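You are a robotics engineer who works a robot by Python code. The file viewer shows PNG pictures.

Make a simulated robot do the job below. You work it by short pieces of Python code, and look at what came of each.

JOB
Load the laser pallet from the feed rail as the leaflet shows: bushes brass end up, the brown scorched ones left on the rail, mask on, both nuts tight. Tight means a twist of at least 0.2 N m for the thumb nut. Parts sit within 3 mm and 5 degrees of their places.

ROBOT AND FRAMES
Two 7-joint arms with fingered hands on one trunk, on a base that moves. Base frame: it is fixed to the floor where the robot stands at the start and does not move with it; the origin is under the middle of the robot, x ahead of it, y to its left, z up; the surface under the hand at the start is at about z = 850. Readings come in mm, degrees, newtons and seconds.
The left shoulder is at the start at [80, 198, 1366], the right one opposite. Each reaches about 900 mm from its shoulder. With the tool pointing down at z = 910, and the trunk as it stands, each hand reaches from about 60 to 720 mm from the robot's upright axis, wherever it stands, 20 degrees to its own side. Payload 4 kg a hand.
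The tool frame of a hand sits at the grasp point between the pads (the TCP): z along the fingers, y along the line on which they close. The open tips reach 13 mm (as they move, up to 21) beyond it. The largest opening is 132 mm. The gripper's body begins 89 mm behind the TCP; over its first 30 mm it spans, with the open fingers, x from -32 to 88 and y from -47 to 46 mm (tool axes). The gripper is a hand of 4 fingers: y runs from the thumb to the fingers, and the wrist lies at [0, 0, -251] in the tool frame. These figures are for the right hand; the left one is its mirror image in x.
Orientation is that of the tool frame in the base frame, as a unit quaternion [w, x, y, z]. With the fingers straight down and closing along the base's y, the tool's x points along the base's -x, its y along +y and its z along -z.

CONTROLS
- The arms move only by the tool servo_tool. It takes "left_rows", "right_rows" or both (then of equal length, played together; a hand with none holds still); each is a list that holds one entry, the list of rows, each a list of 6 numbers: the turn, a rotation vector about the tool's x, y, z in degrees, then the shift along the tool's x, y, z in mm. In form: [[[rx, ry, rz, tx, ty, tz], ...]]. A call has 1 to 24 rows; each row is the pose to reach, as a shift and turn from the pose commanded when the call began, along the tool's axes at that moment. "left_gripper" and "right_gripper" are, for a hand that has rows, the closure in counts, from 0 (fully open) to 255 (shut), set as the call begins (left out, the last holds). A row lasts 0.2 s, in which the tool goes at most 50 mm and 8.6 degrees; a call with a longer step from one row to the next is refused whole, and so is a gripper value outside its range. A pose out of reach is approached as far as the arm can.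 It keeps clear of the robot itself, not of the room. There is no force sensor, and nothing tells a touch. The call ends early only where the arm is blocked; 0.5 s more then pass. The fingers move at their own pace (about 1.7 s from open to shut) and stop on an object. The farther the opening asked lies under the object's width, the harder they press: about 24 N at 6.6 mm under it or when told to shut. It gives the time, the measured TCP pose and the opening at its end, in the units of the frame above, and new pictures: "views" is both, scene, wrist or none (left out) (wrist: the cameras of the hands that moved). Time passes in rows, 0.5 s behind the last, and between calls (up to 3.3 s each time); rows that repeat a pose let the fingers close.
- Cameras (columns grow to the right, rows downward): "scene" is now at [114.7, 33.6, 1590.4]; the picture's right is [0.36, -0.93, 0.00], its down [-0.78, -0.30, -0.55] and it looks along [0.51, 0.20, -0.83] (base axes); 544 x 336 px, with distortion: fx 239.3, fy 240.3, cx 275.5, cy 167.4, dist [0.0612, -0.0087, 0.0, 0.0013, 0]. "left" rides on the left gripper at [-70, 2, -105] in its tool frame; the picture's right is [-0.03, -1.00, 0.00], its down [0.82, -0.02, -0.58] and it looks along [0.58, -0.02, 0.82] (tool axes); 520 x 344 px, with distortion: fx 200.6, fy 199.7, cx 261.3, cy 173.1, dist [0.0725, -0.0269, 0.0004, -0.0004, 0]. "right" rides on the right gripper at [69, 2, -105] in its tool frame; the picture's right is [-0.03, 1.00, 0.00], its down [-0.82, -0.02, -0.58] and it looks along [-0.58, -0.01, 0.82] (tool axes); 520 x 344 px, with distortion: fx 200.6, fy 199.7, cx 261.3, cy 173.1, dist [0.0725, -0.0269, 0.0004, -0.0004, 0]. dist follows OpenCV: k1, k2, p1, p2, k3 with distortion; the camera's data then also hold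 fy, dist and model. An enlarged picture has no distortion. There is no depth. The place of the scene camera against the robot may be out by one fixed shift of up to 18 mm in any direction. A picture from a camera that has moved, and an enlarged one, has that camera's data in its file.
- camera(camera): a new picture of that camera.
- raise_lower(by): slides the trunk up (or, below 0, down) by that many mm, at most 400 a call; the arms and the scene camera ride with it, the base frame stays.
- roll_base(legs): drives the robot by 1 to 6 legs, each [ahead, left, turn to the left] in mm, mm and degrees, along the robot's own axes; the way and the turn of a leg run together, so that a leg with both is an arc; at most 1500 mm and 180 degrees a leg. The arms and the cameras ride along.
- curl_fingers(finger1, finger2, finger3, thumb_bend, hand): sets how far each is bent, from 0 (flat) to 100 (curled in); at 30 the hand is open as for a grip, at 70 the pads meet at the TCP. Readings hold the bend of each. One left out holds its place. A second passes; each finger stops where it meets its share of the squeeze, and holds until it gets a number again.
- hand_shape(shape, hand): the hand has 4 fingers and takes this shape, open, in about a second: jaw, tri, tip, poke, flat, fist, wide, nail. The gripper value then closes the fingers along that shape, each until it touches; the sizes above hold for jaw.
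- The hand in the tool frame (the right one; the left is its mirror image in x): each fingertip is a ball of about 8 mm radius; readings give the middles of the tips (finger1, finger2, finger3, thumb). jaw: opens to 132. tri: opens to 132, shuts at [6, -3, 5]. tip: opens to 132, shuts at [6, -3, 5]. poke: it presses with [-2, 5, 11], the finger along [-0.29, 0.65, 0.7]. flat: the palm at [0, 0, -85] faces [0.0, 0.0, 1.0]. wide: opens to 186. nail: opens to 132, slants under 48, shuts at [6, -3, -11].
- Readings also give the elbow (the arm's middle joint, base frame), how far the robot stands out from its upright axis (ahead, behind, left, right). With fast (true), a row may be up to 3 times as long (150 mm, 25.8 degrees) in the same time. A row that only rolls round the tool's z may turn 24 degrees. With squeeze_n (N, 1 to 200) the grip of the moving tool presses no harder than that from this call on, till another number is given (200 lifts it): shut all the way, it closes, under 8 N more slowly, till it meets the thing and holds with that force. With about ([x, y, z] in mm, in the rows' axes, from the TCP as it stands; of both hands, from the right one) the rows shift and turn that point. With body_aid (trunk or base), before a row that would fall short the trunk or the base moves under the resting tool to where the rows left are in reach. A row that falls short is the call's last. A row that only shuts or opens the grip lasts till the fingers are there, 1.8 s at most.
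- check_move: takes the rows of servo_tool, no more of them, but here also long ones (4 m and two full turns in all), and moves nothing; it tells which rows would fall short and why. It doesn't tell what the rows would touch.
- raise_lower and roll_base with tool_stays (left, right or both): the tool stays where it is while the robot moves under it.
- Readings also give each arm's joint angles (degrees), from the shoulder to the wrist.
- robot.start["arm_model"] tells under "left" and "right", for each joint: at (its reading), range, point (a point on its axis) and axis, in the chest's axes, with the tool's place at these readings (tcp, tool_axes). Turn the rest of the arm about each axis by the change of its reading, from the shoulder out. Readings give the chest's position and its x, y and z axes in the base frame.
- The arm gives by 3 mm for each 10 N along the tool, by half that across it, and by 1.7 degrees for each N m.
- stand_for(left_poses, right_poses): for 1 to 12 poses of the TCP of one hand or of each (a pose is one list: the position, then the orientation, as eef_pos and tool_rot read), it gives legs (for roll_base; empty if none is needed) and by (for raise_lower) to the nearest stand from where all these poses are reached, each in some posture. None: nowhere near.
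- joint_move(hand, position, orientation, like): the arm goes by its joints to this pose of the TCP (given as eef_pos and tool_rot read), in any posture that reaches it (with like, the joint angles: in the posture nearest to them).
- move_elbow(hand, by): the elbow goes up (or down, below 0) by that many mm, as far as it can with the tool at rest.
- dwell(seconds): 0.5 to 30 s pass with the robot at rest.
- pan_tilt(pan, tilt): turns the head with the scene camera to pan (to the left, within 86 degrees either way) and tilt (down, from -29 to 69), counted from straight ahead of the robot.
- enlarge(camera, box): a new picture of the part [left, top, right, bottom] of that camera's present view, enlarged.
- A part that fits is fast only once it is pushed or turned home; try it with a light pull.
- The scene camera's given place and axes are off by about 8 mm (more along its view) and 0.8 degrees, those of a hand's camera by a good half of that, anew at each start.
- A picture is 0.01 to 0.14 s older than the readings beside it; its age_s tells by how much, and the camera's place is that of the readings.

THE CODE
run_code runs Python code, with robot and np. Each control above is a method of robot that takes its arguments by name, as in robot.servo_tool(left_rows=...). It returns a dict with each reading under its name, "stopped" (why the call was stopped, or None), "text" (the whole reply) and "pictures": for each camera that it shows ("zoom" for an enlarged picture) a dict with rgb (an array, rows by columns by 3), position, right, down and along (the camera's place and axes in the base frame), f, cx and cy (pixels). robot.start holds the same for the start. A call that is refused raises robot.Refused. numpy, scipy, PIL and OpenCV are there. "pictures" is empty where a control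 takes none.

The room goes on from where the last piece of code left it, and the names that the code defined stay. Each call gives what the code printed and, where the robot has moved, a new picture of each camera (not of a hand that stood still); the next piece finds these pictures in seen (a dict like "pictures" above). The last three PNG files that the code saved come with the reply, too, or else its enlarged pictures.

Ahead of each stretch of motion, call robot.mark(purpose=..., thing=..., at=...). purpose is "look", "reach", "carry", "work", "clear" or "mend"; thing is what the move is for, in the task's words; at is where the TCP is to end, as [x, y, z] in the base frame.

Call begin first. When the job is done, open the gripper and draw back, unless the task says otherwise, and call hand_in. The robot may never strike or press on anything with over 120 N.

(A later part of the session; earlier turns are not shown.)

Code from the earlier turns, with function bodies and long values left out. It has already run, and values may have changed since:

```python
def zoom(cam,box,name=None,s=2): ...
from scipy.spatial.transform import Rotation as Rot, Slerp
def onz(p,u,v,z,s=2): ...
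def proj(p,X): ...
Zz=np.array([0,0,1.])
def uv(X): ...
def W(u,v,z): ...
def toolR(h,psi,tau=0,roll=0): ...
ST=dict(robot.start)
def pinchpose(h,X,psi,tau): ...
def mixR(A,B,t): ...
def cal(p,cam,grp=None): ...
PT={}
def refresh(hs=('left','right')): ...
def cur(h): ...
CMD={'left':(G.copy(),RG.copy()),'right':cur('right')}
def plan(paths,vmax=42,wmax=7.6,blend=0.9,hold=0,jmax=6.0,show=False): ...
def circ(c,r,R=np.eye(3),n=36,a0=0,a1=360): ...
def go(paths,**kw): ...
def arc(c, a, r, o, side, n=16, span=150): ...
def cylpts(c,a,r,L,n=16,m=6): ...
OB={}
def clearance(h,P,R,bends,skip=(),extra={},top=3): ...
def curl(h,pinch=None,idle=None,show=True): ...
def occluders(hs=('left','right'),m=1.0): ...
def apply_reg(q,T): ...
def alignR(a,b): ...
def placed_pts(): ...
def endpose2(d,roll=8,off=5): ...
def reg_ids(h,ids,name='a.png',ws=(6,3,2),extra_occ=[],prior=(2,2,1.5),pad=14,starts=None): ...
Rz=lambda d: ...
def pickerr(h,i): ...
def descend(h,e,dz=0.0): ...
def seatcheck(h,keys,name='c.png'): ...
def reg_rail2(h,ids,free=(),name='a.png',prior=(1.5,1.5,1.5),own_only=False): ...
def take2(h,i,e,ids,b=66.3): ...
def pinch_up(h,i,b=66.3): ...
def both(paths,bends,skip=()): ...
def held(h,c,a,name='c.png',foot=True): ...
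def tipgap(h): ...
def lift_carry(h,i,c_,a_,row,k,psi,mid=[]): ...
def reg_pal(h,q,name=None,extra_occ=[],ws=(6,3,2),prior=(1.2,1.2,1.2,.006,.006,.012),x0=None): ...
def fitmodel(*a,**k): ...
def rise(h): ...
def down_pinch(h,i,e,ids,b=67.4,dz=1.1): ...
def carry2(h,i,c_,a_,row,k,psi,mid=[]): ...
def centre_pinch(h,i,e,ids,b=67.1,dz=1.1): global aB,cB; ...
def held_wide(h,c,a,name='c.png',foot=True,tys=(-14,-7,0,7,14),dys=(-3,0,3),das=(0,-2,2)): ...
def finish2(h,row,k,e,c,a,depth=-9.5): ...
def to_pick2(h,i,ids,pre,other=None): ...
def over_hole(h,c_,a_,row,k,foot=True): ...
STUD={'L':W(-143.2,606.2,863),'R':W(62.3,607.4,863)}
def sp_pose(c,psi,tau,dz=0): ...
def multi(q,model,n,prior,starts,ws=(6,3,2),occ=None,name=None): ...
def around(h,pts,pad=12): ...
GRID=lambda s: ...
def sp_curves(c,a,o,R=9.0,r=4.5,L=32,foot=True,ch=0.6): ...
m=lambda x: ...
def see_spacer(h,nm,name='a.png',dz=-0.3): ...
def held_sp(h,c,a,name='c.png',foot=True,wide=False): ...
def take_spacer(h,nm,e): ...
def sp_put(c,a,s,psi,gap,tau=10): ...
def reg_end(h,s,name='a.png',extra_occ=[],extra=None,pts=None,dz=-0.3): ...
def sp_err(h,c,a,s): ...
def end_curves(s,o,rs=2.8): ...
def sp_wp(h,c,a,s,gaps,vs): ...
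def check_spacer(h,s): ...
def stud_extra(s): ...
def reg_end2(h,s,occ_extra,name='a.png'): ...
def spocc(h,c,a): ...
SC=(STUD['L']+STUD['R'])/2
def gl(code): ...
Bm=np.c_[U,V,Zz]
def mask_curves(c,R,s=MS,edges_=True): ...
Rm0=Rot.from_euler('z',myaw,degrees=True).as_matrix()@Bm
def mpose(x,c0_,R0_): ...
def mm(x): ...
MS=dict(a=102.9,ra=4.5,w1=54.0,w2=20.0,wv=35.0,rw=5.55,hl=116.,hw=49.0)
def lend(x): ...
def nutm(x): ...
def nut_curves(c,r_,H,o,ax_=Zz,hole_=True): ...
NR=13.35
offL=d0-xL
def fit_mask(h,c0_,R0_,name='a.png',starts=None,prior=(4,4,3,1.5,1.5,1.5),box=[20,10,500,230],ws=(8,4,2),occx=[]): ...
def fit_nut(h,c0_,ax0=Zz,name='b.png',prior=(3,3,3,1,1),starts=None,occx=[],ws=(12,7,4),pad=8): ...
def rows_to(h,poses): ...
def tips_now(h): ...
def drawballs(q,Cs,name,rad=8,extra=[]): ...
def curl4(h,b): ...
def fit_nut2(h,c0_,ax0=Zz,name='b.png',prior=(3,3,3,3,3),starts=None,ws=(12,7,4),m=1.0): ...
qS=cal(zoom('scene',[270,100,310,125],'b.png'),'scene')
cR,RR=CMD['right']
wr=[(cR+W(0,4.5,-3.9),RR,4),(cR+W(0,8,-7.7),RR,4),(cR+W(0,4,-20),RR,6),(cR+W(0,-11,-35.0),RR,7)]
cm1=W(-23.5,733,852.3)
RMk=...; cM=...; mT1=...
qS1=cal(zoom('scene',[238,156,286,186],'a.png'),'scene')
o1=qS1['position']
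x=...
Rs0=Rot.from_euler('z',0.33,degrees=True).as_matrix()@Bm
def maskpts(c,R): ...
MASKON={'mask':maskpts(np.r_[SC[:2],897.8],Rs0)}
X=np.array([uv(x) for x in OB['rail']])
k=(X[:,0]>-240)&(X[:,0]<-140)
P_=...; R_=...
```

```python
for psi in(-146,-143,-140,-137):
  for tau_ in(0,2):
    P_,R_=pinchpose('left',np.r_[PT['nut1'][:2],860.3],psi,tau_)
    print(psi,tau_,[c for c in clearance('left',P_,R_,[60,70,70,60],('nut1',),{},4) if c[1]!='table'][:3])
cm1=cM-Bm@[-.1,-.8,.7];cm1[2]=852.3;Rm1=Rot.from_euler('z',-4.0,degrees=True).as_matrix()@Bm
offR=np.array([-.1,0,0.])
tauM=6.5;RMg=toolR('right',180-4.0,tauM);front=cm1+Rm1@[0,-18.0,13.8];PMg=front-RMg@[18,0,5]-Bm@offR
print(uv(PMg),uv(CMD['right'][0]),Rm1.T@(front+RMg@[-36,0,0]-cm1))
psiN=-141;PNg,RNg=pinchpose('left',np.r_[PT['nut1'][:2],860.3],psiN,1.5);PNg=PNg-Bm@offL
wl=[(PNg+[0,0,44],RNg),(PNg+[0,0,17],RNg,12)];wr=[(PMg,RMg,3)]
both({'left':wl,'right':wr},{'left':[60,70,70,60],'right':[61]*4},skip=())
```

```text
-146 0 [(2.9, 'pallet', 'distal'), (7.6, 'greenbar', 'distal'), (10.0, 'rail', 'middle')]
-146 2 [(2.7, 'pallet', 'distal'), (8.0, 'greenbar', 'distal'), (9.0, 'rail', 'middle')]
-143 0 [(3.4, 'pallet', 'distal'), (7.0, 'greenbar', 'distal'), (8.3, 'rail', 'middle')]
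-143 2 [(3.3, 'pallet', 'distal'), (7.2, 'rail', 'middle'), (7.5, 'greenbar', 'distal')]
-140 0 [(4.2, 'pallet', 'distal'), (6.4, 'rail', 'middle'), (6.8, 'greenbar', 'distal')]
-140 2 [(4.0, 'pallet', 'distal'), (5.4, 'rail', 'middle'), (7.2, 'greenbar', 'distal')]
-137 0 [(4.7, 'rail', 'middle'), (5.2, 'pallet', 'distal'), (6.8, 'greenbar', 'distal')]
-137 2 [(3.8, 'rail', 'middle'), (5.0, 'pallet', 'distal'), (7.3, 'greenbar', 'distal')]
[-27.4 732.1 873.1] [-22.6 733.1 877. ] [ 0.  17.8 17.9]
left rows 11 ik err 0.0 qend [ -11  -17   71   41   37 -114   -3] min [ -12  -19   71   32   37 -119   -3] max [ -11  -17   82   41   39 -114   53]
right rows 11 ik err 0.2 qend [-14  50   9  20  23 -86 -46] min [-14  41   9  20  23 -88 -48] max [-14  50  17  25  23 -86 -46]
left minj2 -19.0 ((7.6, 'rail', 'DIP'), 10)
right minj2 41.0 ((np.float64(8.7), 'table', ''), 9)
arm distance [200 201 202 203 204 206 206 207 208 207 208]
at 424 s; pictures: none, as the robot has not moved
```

```python
robot.mark(purpose='mend',thing='mask (right hand) and thumb nut (left hand)',at=[float(x) for x in PMg])
curl4('right',60.5)
curl('left',60,72.5)
psiN=-140;PNg,RNg=pinchpose('left',np.r_[PT['nut1'][:2],860.3],psiN,1.5);PNg=PNg-Bm@offL
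wl=[(PNg+[0,0,44],RNg),(PNg+[0,0,17],RNg,12)]
r=go({'left':wl,'right':wr})
print(ST['right_fingertips'],ST['left_fingertips'])
mT1,(cM,RMk)=fit_mask('right',cm1,Rm1,starts=[np.array([a_,b_,1]) for a_ in(-2,0,2) for b_ in(-2,0,2)],prior=(4,4,4,4,4,4),ws=(14,8,4,2))
print('mask',uv(cM),uv(np.degrees(Rot.from_matrix(RMk@Bm.T).as_rotvec())))
print('pinch lines in mask frame',np.round([(mT1[1].T@(np.array([x_,0,5.])-mT1[0])) for x_ in(18,-18)],1))
nT=fit_nut('left',PT['nut1'],prior=(3,3,1,.2,.2))
```

```text
curl4 right None [60.0, 60.0, 60.0, 61.0] [[17.9, 23.6, 6.0], [-17.9, 25.2, 5.9], [-18.3, -24.2, 5.1], [18.8, -23.6, 6.3]]
curl left None [61.0, 71.0, 71.0, 60.0] [[-18.0, 24.2, 5.5], [18.2, 7.0, 3.8], [18.0, -7.2, 3.5], [-18.2, -25.0, 4.9]]
t=428.8 stopped=None
 left uv=[-202.5  547.5  883.7] gap=33.7 q=[-11, -17, 72, 40, 36, -114, -2]
 right uv=[-28.2 733.4 873.5] gap=33.4 q=[-14, 51, 8, 19, 22, -86, -46]
   err left [1.34 0.36 0.24] [-0.14 -0.21 -0.06] rows 11
   err right [-0.75  1.3   0.35] [ 0.01 -0.31 -0.12] rows 11
[[17.9, 23.6, 6.0], [-17.4, 24.3, 5.6], [-17.6, -25.9, 5.1], [18.8, -23.6, 6.3]] [[-18.0, 24.2, 5.5], [18.2, 7.0, 3.8], [18.0, -7.2, 3.5], [-18.2, -25.0, 4.9]]
fit [-1.11 -0.22  0.14  0.19 -0.1   0.16] (0.09, 243) [424, 417, 414, 410, 410]
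mask [-28.6 732.6 852.4] [ 0.2 -0.1 -3.8]
pinch lines in mask frame [[  0.3 -16.4  14.1]
 [  0.5  19.4  18. ]]
fit [ 1.82 -0.44  1.18  0.01 -0.01] (0.55, 87) [79, 79, 79, 78, 78]
nut top in tool [-18.6   -0.14  20.47] axis [ 0.02  0.   -1.  ] world [-190.98  533.56  862.88]
at 429 s; pictures: scene, right, left, a.png, b.png
```

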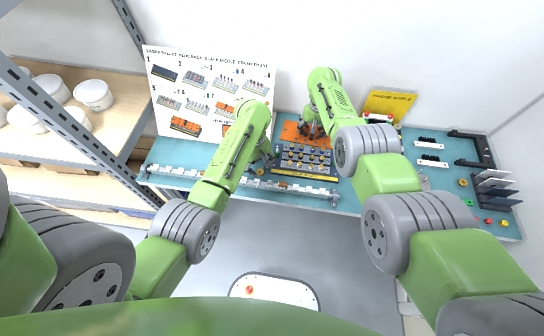

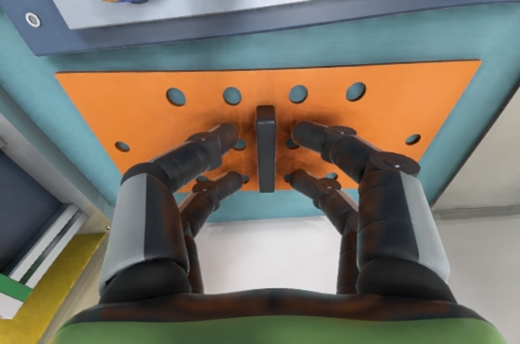

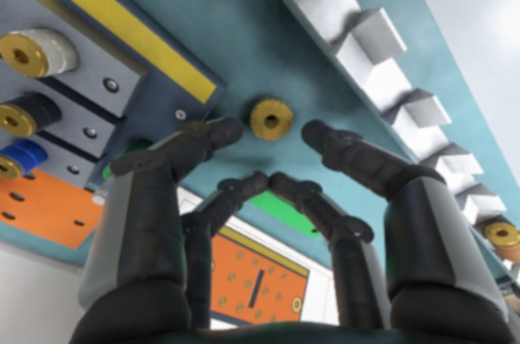

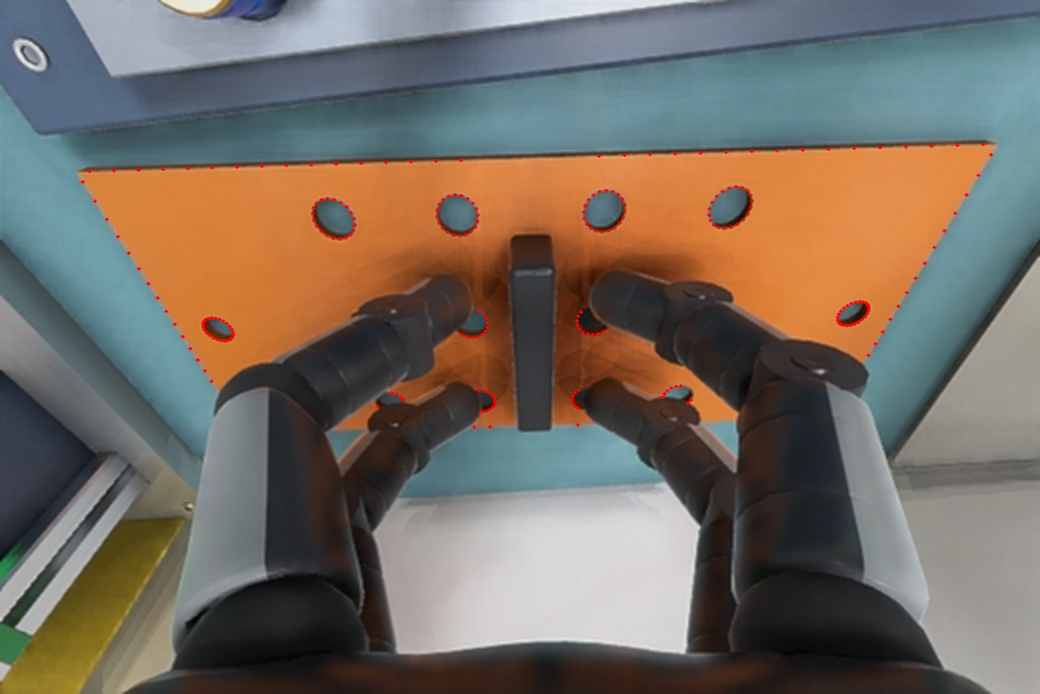

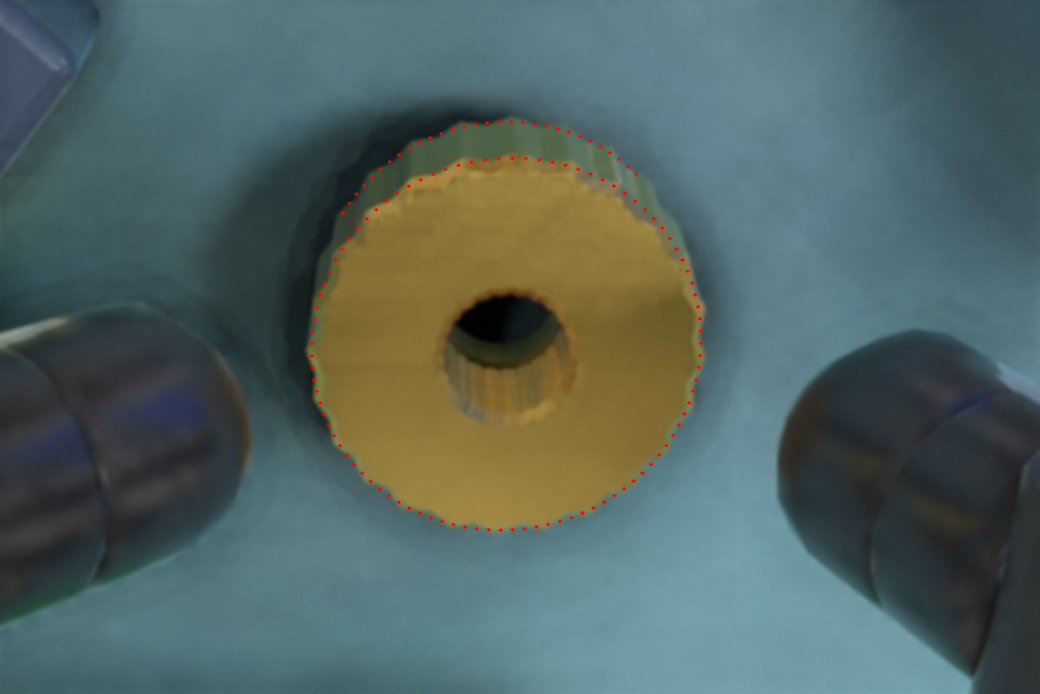

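```python
cL,RL=CMD['left']
r=go({'left':[(cL+[0,0,-10],RL,7),(cL+[0,0,-16.9],RL,4)]})
nT=fit_nut('left',PT['nut1']+Bm@[1.5,-.4,1],prior=(3,3,1,.2,.2),name=None)
curl4('right',68.8)
curl('left',64.0)
print(tips_now('left'),tips_now('right'))
mT1,(cM,RMk)=fit_mask('right',cM,RMk,prior=(4,4,4,4,4,4),ws=(14,8,4,2))
print('mask',uv(cM),uv(np.degrees(Rot.from_matrix(RMk@Bm.T).as_rotvec())))
print('pinch lines in mask frame',np.round([(mT1[1].T@(np.array([x_,0,5.])-mT1[0])) for x_ in(18,-18)],1))
nT=fit_nut('left',PT['nut1']+Bm@[1.5,-.4,1],prior=(3,3,1,1,1))
```

```text
t=430.1 stopped=None
 left uv=[-204.3  547.5  866.4] gap=33.7 q=[-11, -16, 69, 39, 35, -110, -3]
   err left [-0.43  0.28 -0.21] [-0.08 -0.22  0.06] rows 5
fit [-1.25  0.61  0.44 -0.03  0.02] (0.54, 82) [83, 83, 82, 82, 80]
nut top in tool [-17.79   0.46   2.85] axis [ 0.02  0.   -1.  ] world [-192.55  534.21  863.14]
curl4 right None [68.0, 68.0, 67.0, 68.0] [[18.9, 11.9, 5.8], [-18.6, 10.2, 5.4], [-18.3, -12.3, 5.0], [18.1, -11.9, 7.1]]
curl left None [64.0, 71.0, 71.0, 63.0] [[-17.4, 17.9, 5.7], [18.2, 7.0, 3.8], [18.0, -7.2, 3.5], [-18.0, -18.4, 5.9]]
[[-18.3  17.6   5.3]
 [ 18.    6.4   3.1]
 [ 18.1  -7.2   3.1]
 [-18.1 -18.2   4.2]] [[ 18.4  10.8   6.6]
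 [-17.4   9.4   4.6]
 [-17.2 -13.9   4.6]
 [ 18.7 -13.6   6.6]]
fit [ 0.69 -0.16  1.45  1.04 -0.   -1.1 ] (0.1, 205) [353, 353, 350, 347, 343]
mask [-27.9 732.5 853.9] [ 1.2 -0.1 -4.9]
pinch lines in mask frame [[ -0.3 -16.5  14. ]
 [ -0.9  19.4  17.3]]
fit [ 0.51 -0.92  1.35 10.68 14.21] (0.43, 71) [66, 65, 64, 63, 62]
nut top in tool [-20.11   0.55   2.2 ] axis [-0.28  0.07 -0.96] world [-190.79  532.68  864.05]
at 433 s; pictures: scene, right, left, a.png, b.png
```

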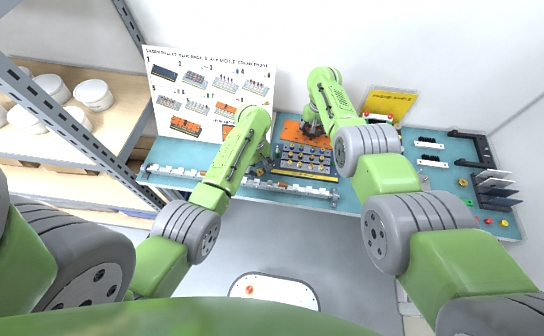

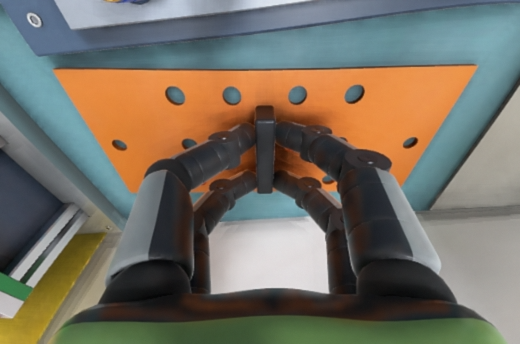

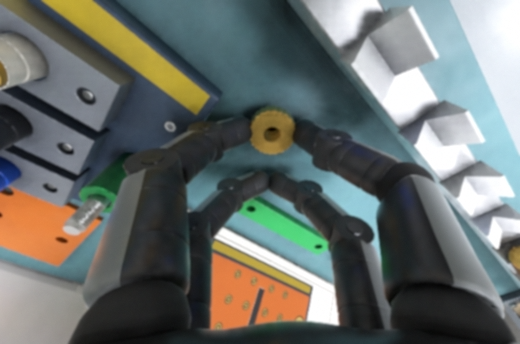

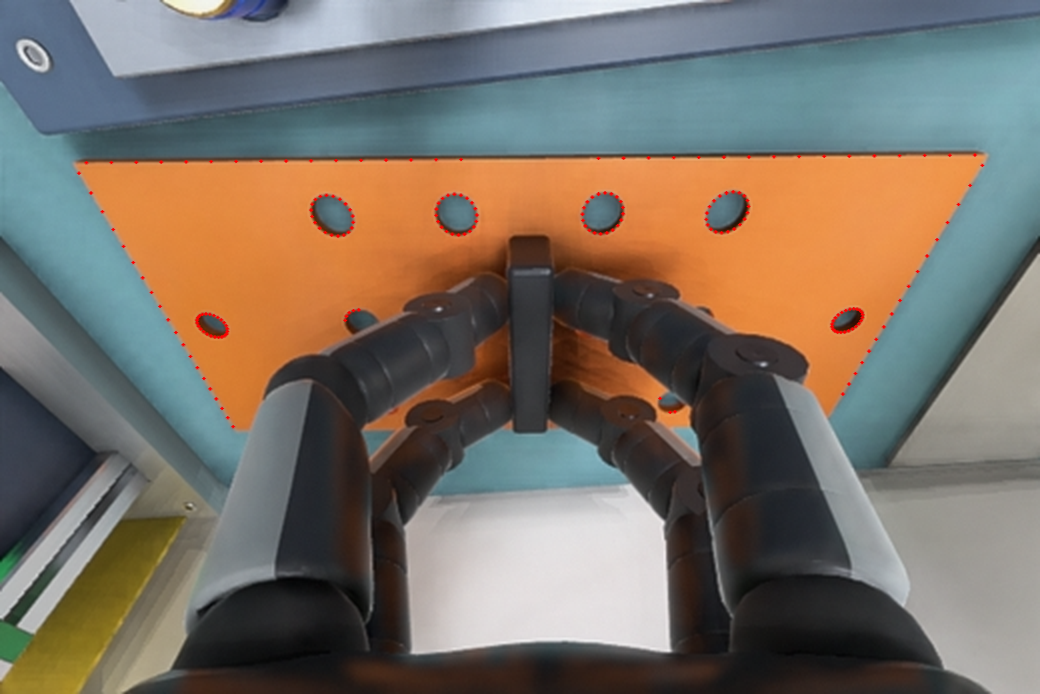

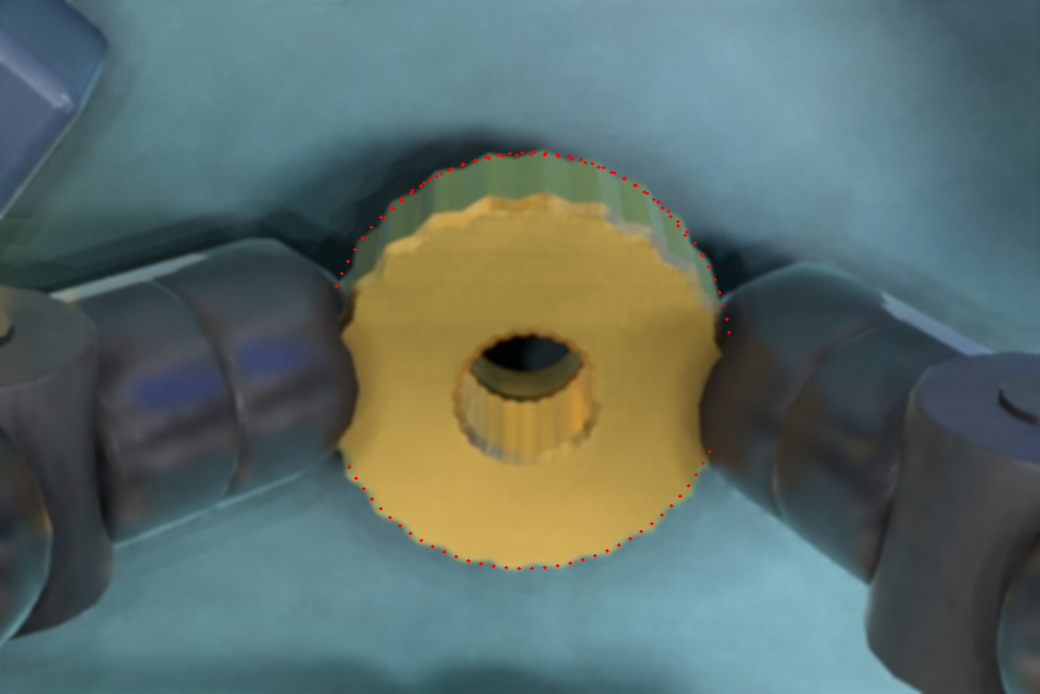

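```python
curl('left',66.0)
print(tips_now('left'))
def fit_nut3(h,c0_,ax0=Zz,name='b.png',prior=(3,3,3,3,3),starts=None,ws=(12,7,4),m=0.7,rim=True):
    refresh([h]);q=around(h,[c0_+Bm@[a_,b_,0] for a_ in(-13,13) for b_ in(-13,13)],4);o=q['position'];occ=occluders([h],m)
    def md(x):
        a_=Rot.from_rotvec(Bm@np.radians([x[3],x[4],0])).as_matrix()@ax0;c=c0_+Bm@x[:3];Ra=alignR(Zz,a_)
        return [circ(c,NR,Ra,n=96),arc(c+0.5*a_,a_,4.85,o,-1,n=30,span=160),arc(c+0.5*a_,a_,4.7,o,1,n=20,span=100)]+([arc(c-7.95*a_,a_,NR,o,1,n=30,span=90)] if rim else [])
    x=multi(q,md,5,prior,starts or [np.array([a_,b_,c_]) for a_ in(-1,0,1) for b_ in(-1,0,1) for c_ in(0,-1.5)],ws=ws,occ=occ,name=name)
    c=c0_+Bm@x[:3];a_=Rot.from_rotvec(Bm@np.radians([x[3],x[4],0])).as_matrix()@ax0;P,Rt=cur(h);fit_nut3.q=q
    with np.printoptions(precision=2): print('nut top in tool',Rt.T@(c-P),'axis',Rt.T@a_,'world',uv(c),'tilt',uv(np.degrees(np.cross(Zz,a_))))
    return Rt.T@(c-P),Rt.T@a_
P_,R_=cur('left');nT=fit_nut3('left',P_+R_@[-17.8,.4,3],prior=(2,2,2,2,2))
print(uv(P_-CMD['left'][0]))
```

```text
curl left None [61.0, 71.0, 71.0, 66.0] [[-17.9, 21.3, 7.6], [18.2, 7.0, 3.8], [18.0, -7.2, 3.5], [-18.5, -14.6, 5.4]]
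[[-17.7  21.1   7.4]
 [ 18.5   6.3   3.1]
 [ 18.6  -7.3   3.1]
 [-17.5 -14.7   4.3]]
fit [ 3.08  2.38 -0.1  -3.19  0.89] (0.46, 93) [78, 67, 65, 59, 57]
nut top in tool [-17.96   4.29   3.12] axis [ 0.05  0.05 -1.  ] world [-188.92  536.39  863.22] tilt [-3.19  0.89 -0.  ]
[0.1 0.1 0.1]
at 434 s; pictures: scene, b.png
```

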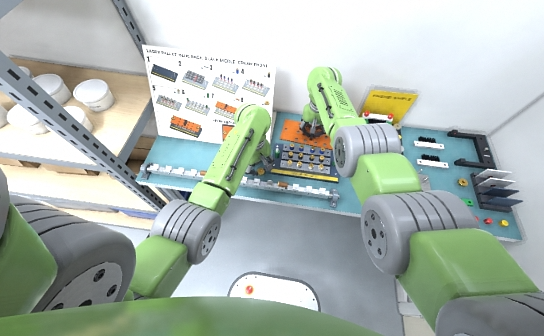

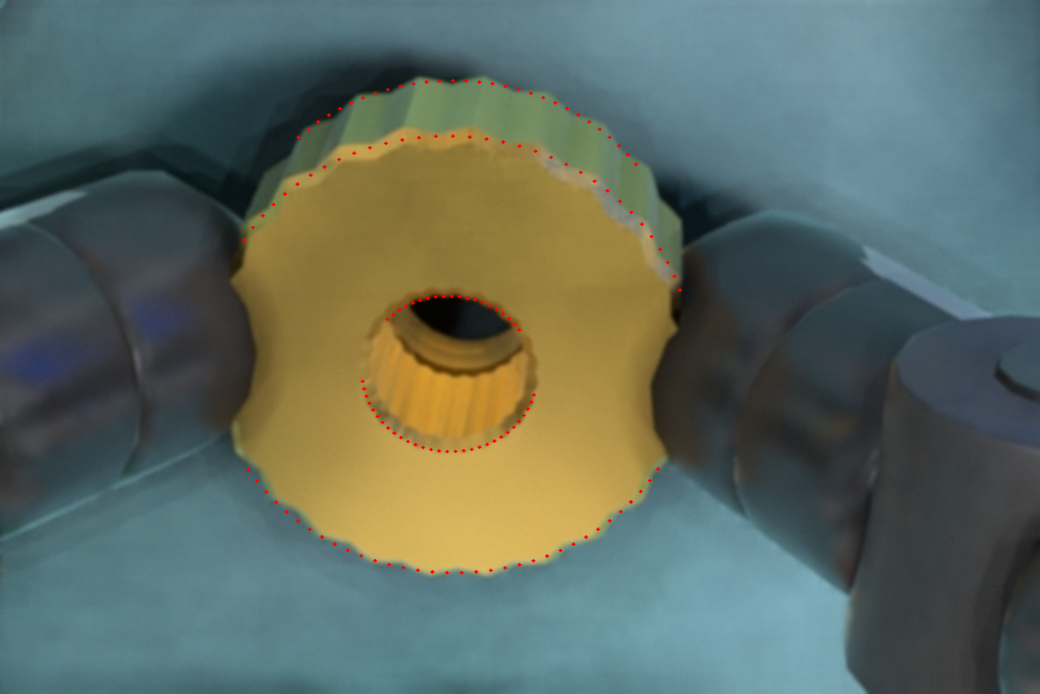

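```python
robot.mark(purpose='carry',thing='mask (right hand); thumb nut held ready (left hand)',at=[float(x) for x in np.r_[SC[:2],917]])
cR,RR=CMD['right'];cL,RL=CMD['left']
r=go({'right':[(cR+W(0,0,8),RR,4),(cR+W(0,0,20),RR,10)],'left':[(cL+[0,0,8],RL,4),(cL+W(-1,1,16),RL,8)]},jmax=8)
for h_ in('left','right'): print(ST[h_+'_bend'],ST[h_+'_fingertips'])
def held_mask(mT0,name='a.png'):
    refresh(['right']);P_,R_=cur('right')
    mT_,(c,R)=fit_mask('right',P_+R_@mT0[0],R_@mT0[1],name=name,starts=[np.array([a_,0,c_,0,d_]) for a_ in(-1.5,0,1.5) for c_ in(-1.5,0) for d_ in(-3,0,3)],prior=(4,4,4,4,4,4),ws=(14,8,4,2))
    print('mask',uv(c),uv(np.degrees(Rot.from_matrix(R@Bm.T).as_rotvec())),'pinch lines',np.round([(mT_[1].T@(np.array([x_,0,5.])-mT_[0])) for x_ in(18,-18)],1).tolist());return mT_
mT2=held_mask(mT1)
P_,R_=cur('left');nT=fit_nut3('left',P_+R_@nT[0],R_@nT[1],prior=(2,2,2,3,3))
```

```text
t=436.3 stopped=None
 right uv=[-29.4 732.6 894.3] gap=9.1 q=[-14, 46, 16, 20, 25, -92, -44]
 left uv=[-203.   547.9  882.2] gap=21.1 q=[-11, -17, 72, 40, 36, -113, -2]
   err right [-1.95  0.46  1.19] [-0.02 -0.17 -0.09] rows 5
   err left [ 1.91 -0.28 -0.4 ] [-0.12 -0.28 -0.04] rows 5
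[60.0, 71.0, 71.0, 66.0] [[-17.9, 21.3, 7.6], [18.2, 7.0, 3.8], [18.0, -7.2, 3.5], [-18.5, -14.6, 5.4]]
[68.0, 68.0, 67.0, 68.0] [[18.2, 11.3, 6.0], [-18.6, 10.2, 5.4], [-18.3, -12.3, 5.0], [18.1, -11.9, 7.1]]
fit [-0.12  0.16 -0.04  0.86  0.97  0.29] (0.09, 205) [353, 351, 351, 349, 349]
mask [-29.  732.2 873.6] [ 2.1  1.  -4.7] pinch lines [[-0.5, -16.4, 14.3], [-1.0, 19.5, 17.1]]
fit [ 0.63  0.2   0.01 -2.37  2.99] (0.49, 101) [108, 104, 104, 104, 102]
nut top in tool [-18.21   4.91   3.11] axis [ 0.05  0.12 -0.99] world [-187.54  537.16  878.72] tilt [-5.65  4.   -0.  ]
at 436 s; pictures: scene, right, left, a.png, b.png
```

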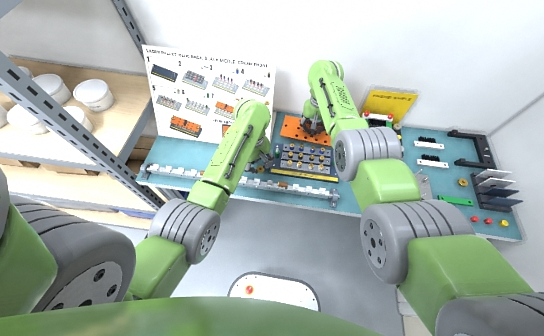

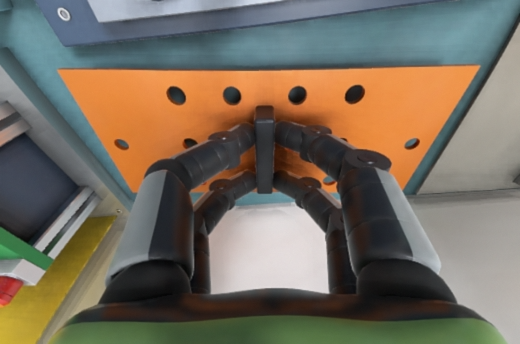

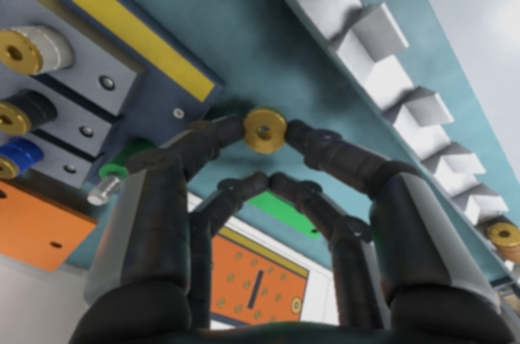

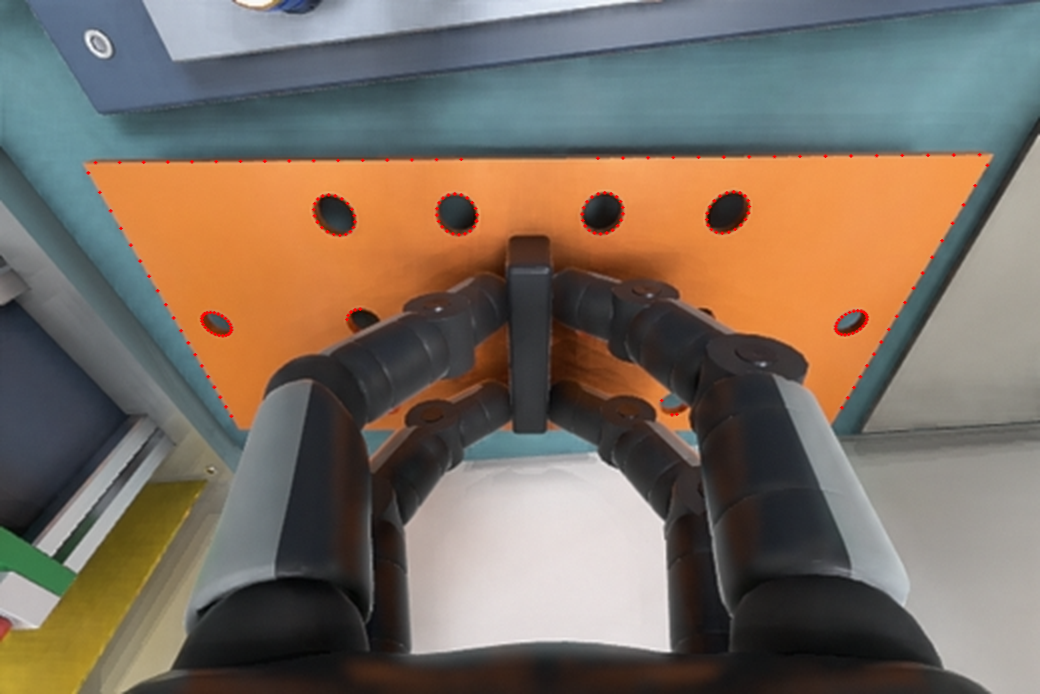

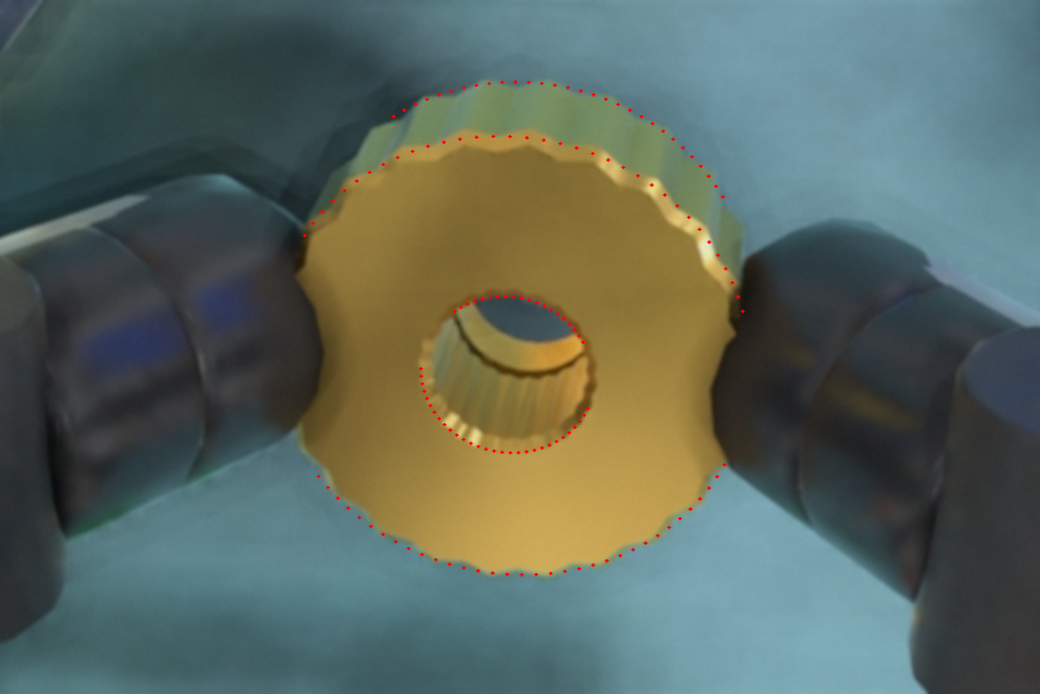

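```python
def mask_tcp(ztop,mT_,dxy=(0,0),dyaw=0):
    Rk=Rot.from_euler('z',dyaw,degrees=True).as_matrix()@Rs0;R_=Rk@mT_[1].T;return np.r_[SC[:2],ztop]+W(dxy[0],dxy[1],0)-R_@mT_[0],R_
def nut_tcp(h,c,psi,nT_):
    R0_=toolR(h,psi,0);R_=alignR(R0_@nT_[1],Zz)@R0_;return c-R_@nT_[0],R_
cR,RR=CMD['right'];cL,RL=CMD['left'];offR=np.array([-.8,.3,.3])
Pm,Rm=mask_tcp(922.5,mT2);Pm=Pm-Bm@offR
wr=[(cR+W(0,-2,35),mixR(RR,Rm,.3),18),(cR+W(-2,-20,58),mixR(RR,Rm,.6),25),(Pm+W(0,20,8),Rm,28),(Pm,Rm,14)]
Pw,Rw=nut_tcp('left',W(-225,585,940),10,nT)
wl=[(cL+W(-2,1,30),RL,16),(cL+W(-8,6,56),toolR('left',-125,0)),(W(-225,560,944),toolR('left',-60,0)),(Pw,Rw)]
both({'left':wl,'right':wr},{'left':[61,71,71,65],'right':[68]*4},skip=('nut1',))
pl=plan({'left':wl,'right':wr});OBS_=np.vstack([OB[k] for k in('stL','stR','spL','spR','P1','sample','leaflet')]+list(placed_pts().values()))
from scipy.spatial import cKDTree
tr_=cKDTree(OBS_)
print([round(tr_.query(maskpts(P+R@mT2[0],R@mT2[1]))[0].min()) for P,R in pl['right']])
print([clearance('left',P,R,[61,71,71,65],tuple(OB),{'m':maskpts(P2+R2@mT2[0],R2@mT2[1])},2)[0][0] for (P,R),(P2,R2) in zip(pl['left'],pl['right'])])
```

```text
left rows 24 ik err 0.0 qend [ -11   -6   89    7   34 -118  150] min [ -11  -19   72    7   34 -122   -2] max [  -7   -6   90   40   42 -113  150]
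right rows 24 ik err 0.2 qend [ -19    2   60   40   39 -121  -30] min [ -19    2   16   21   25 -121  -44] max [-14  46  60  40  39 -92 -30]
left minj2 -19.0 ((17.1, 'rail', 'DIP'), 1)
right minj2 2.0 ((np.float64(30.4), 'table', ''), 1)
arm distance [211 211 212 216 218 220 221 220 220 218 216 214 211 205 197 188 178 170 165 160 156 152 150 150]
[30, 30, 30, 30, 30, 30, 29, 27, 26, 25, 24, 23, 22, 16, 15, 15, 15, 14, 13, 11, 9, 8, 7, 7]
[np.float64(22.9), np.float64(37.2), np.float64(52.1), np.float64(65.3), np.float64(75.5), np.float64(76.9), np.float64(77.5), np.float64(78.1), np.float64(78.8), np.float64(79.4), 77.9, 74.7, 73.8, 70.5, 61.2, 49.5, 36.8, 28.1, 25.5, 26.4, 27.7, 29.1, 30.2, 30.1]
at 436 s; pictures: none, as the robot has not moved
```

```python
OB.pop('nut1',None)
r=go({'left':wl,'right':wr})
mT3=held_mask(mT2)
P_,R_=cur('left');nT=fit_nut3('left',P_+R_@nT[0],R_@nT[1],prior=(2,2,2,3,3),name=None)
p_=cal(robot.camera(camera='scene')['pictures']['scene'],'scene')
for s_,nm in(('L','b.png'),('R','c.png')):
    px1=proj(p_,STUD[s_]+[0,0,55])[0];zoom('scene',[px1[0]-24,px1[1]-15,px1[0]+24,px1[1]+15],nm)
```

```text
t=442.0 stopped=None
 left uv=[-217.5  568.9  943.3] gap=21.1 q=[-11, -6, 90, 6, 34, -117, 150]
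 right uv=[-42.2 607.5 943. ] gap=9.1 q=[-20, 2, 62, 38, 39, -121, -30]
   err left [-0.81  0.77 -0.11] [-0.07 -0.35 -0.03] rows 24
   err right [-1.64 -0.11  0.09] [-0.05  0.18 -0.29] rows 24
fit [-0.04  0.01 -0.17  0.03  0.02  0.01] (0.16, 196) [300, 298, 298, 297, 297]
mask [-41.4 606.4 922.1] [-0.   0.2  0.1] pinch lines [[-0.5, -16.4, 14.5], [-0.9, 19.5, 17.2]]
fit [ 0.08 -0.36 -0.41  2.21  0.81] (0.57, 77) [80, 77, 77, 76, 76]
nut top in tool [-17.87   4.84   3.53] axis [ 0.09  0.11 -0.99] world [-225.69  585.42  939.4 ] tilt [2.13 0.46 0.  ]
at 442 s; pictures: scene, right, left, a.png, b.png, c.png
```

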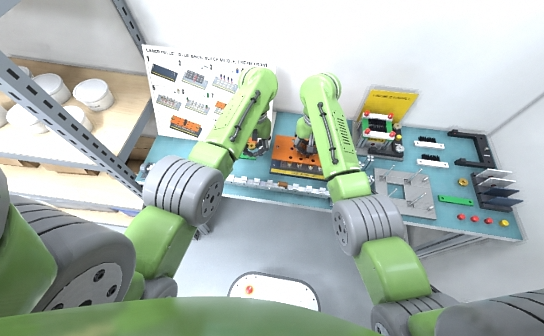

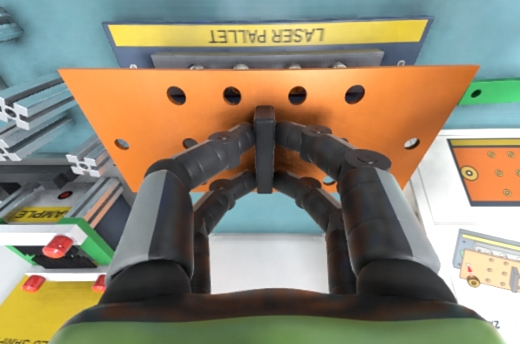

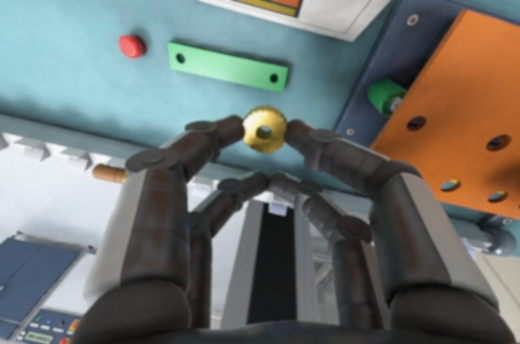

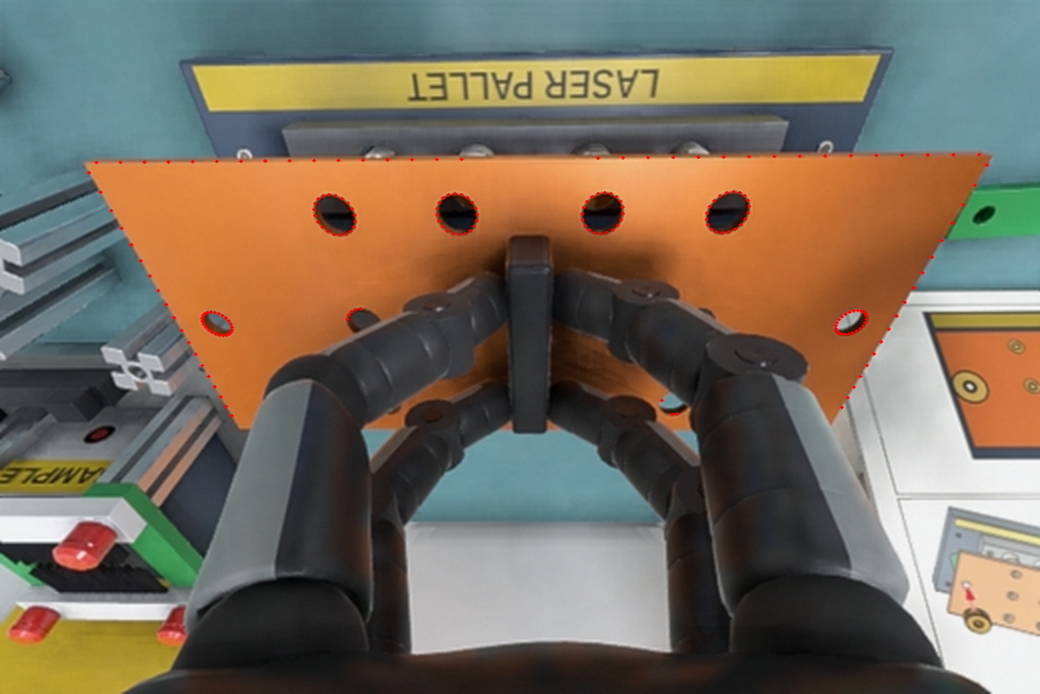

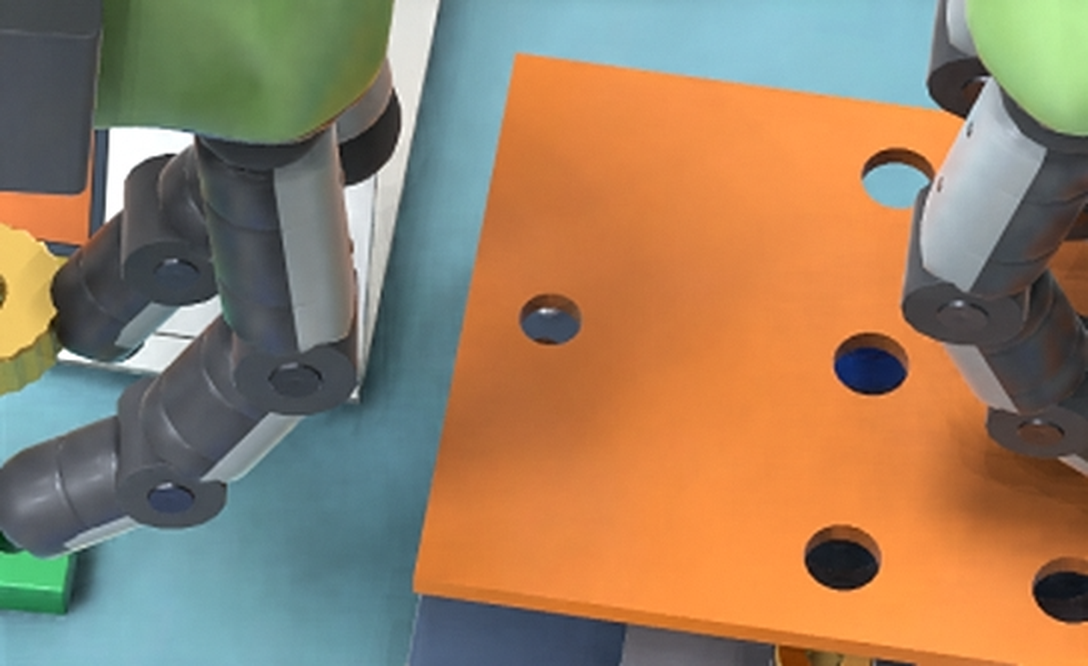

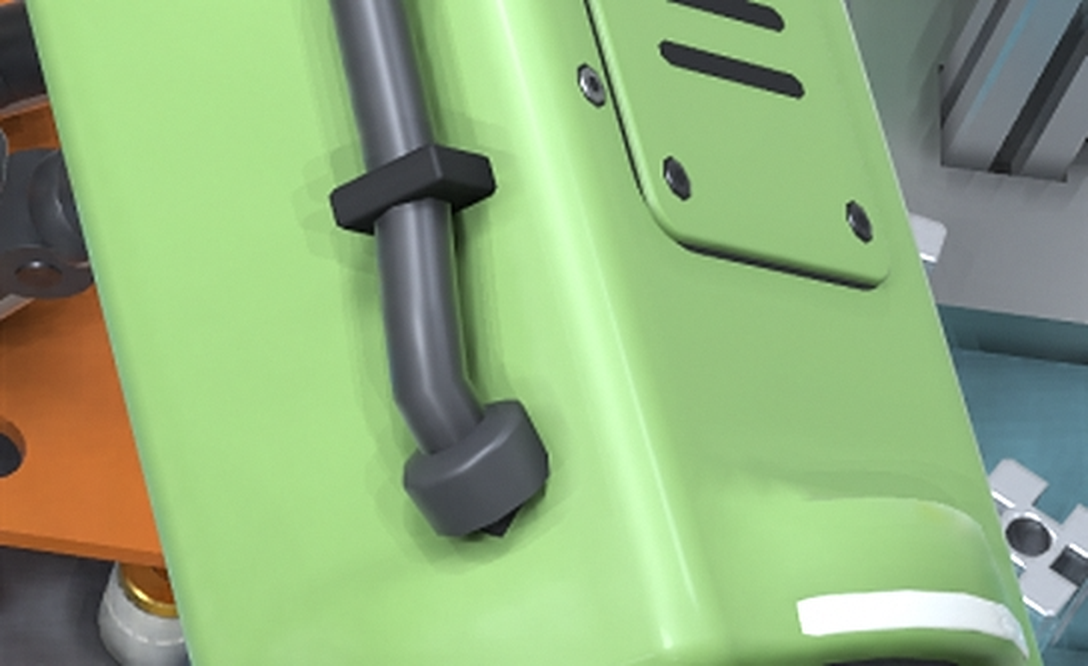

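```python
refresh();P_,R_=cur('right');cM,RMk=P_+R_@mT3[0],R_@mT3[1]
q1=cal(zoom('right',[120,56,150,76]),'right');q2=cal(zoom('right',[385,53,415,73]),'right')
def above_edge(C,q):
    o=q['position'];t=(cM[2]-o[2])/(C[:,2]-o[2]);X=o+(C-o)*t[:,None];return ((X-cM)@RMk[:,1])<-49.6
def scr(s_,q,nm):
    C0=circ(PT['scF'+s_],2.75,n=48);k=above_edge(C0,q);print(k.sum())
    return multi(q,lambda x:[C0[k]+Bm@[x[0],x[1],0]],2,[3,3],[np.array([a,b]) for a in(-2,-1,0,1,2) for b in(-2,-1,0,1,2)],ws=(16,10,6),name=nm)
xr=scr('R',q1,'a.png');xl=scr('L',q2,'b.png')
for s_,x_,sg in(('L',xl,-1),('R',xr,1)): print(s_,'hole - stud by right cam',(uv(cM+RMk@[sg*102.9,0,-3])-uv(STUD[s_]))[:2]-x_)
qL_=cal(zoom('left',[335,5,520,150]),'left');oL=qL_['position'];d0=uv(cur('left')[0]-CMD['left'][0]);occ=occluders(['left'])
x=multi(qL_,lambda x:[circ(PT[k+'L']+Bm@x[:3],2.75,n=24) for k in('scF','scB')],3,[3,3,.7],[d0+g for g in GRID(1.2)],ws=(6,3,2),occ=occ);xL=x
qLc=apply_reg(qL_,(np.eye(3),Bm@xL))
y=multi(qLc,lambda y:mask_curves(cM+Bm@y[:3],RMk,MS),3,[3,3,1],GRID(1.5),ws=(6,3,2),occ=occ+occluders(['right']),name='c.png')
print('L hole - stud by left cam',(uv(cM+Bm@y+RMk@[-102.9,0,-3])-uv(STUD['L'])),'left true-cmd',d0-xL)
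qs=cal(zoom('scene',[268,130,316,170]),'scene')
y=multi(qs,lambda y:mask_curves(cM+Bm@[y[0],y[1],0],RMk,MS)[:1]+mask_curves(cM+Bm@[y[0],y[1],0],RMk,MS)[2:5]+mask_curves(cM+Bm@[y[0],y[1],0],RMk,MS)[14:15],2,[3,3],[g[:2] for g in GRID(1.5)],ws=(6,3,2),occ=occluders(['right']))
print('L hole - stud by scene',(uv(cM+RMk@[-102.9,0,-3])-uv(STUD['L']))[:2]+y)
```

```text
29
fit [-1.93  0.86] (0.28, 17) [26, 19, 19, 18, 16]
37
fit [-2.39  1.31] (0.26, 17) [23, 23, 12, 12, 8]
L hole - stud by right cam [ 1.3 -1.2]
R hole - stud by right cam [ 1.1 -1.8]
fit [ 0.25 -0.1   0.96] (0.3, 24) [36, 33, 31, 31, 19]
fit [ 2.   -0.92 -0.01] (0.36, 55) [64, 63, 52, 51, 49]
L hole - stud by left cam [ 0.9 -0.8 56.5] left true-cmd [-1.1  0.9 -1.1]
fit [ 2.16 -0.59] (0.26, 92) [128, 125, 124, 124, 122]
L hole - stud by scene [ 1.  -0.5]
at 442 s; pictures: a.png, b.png, c.png
```

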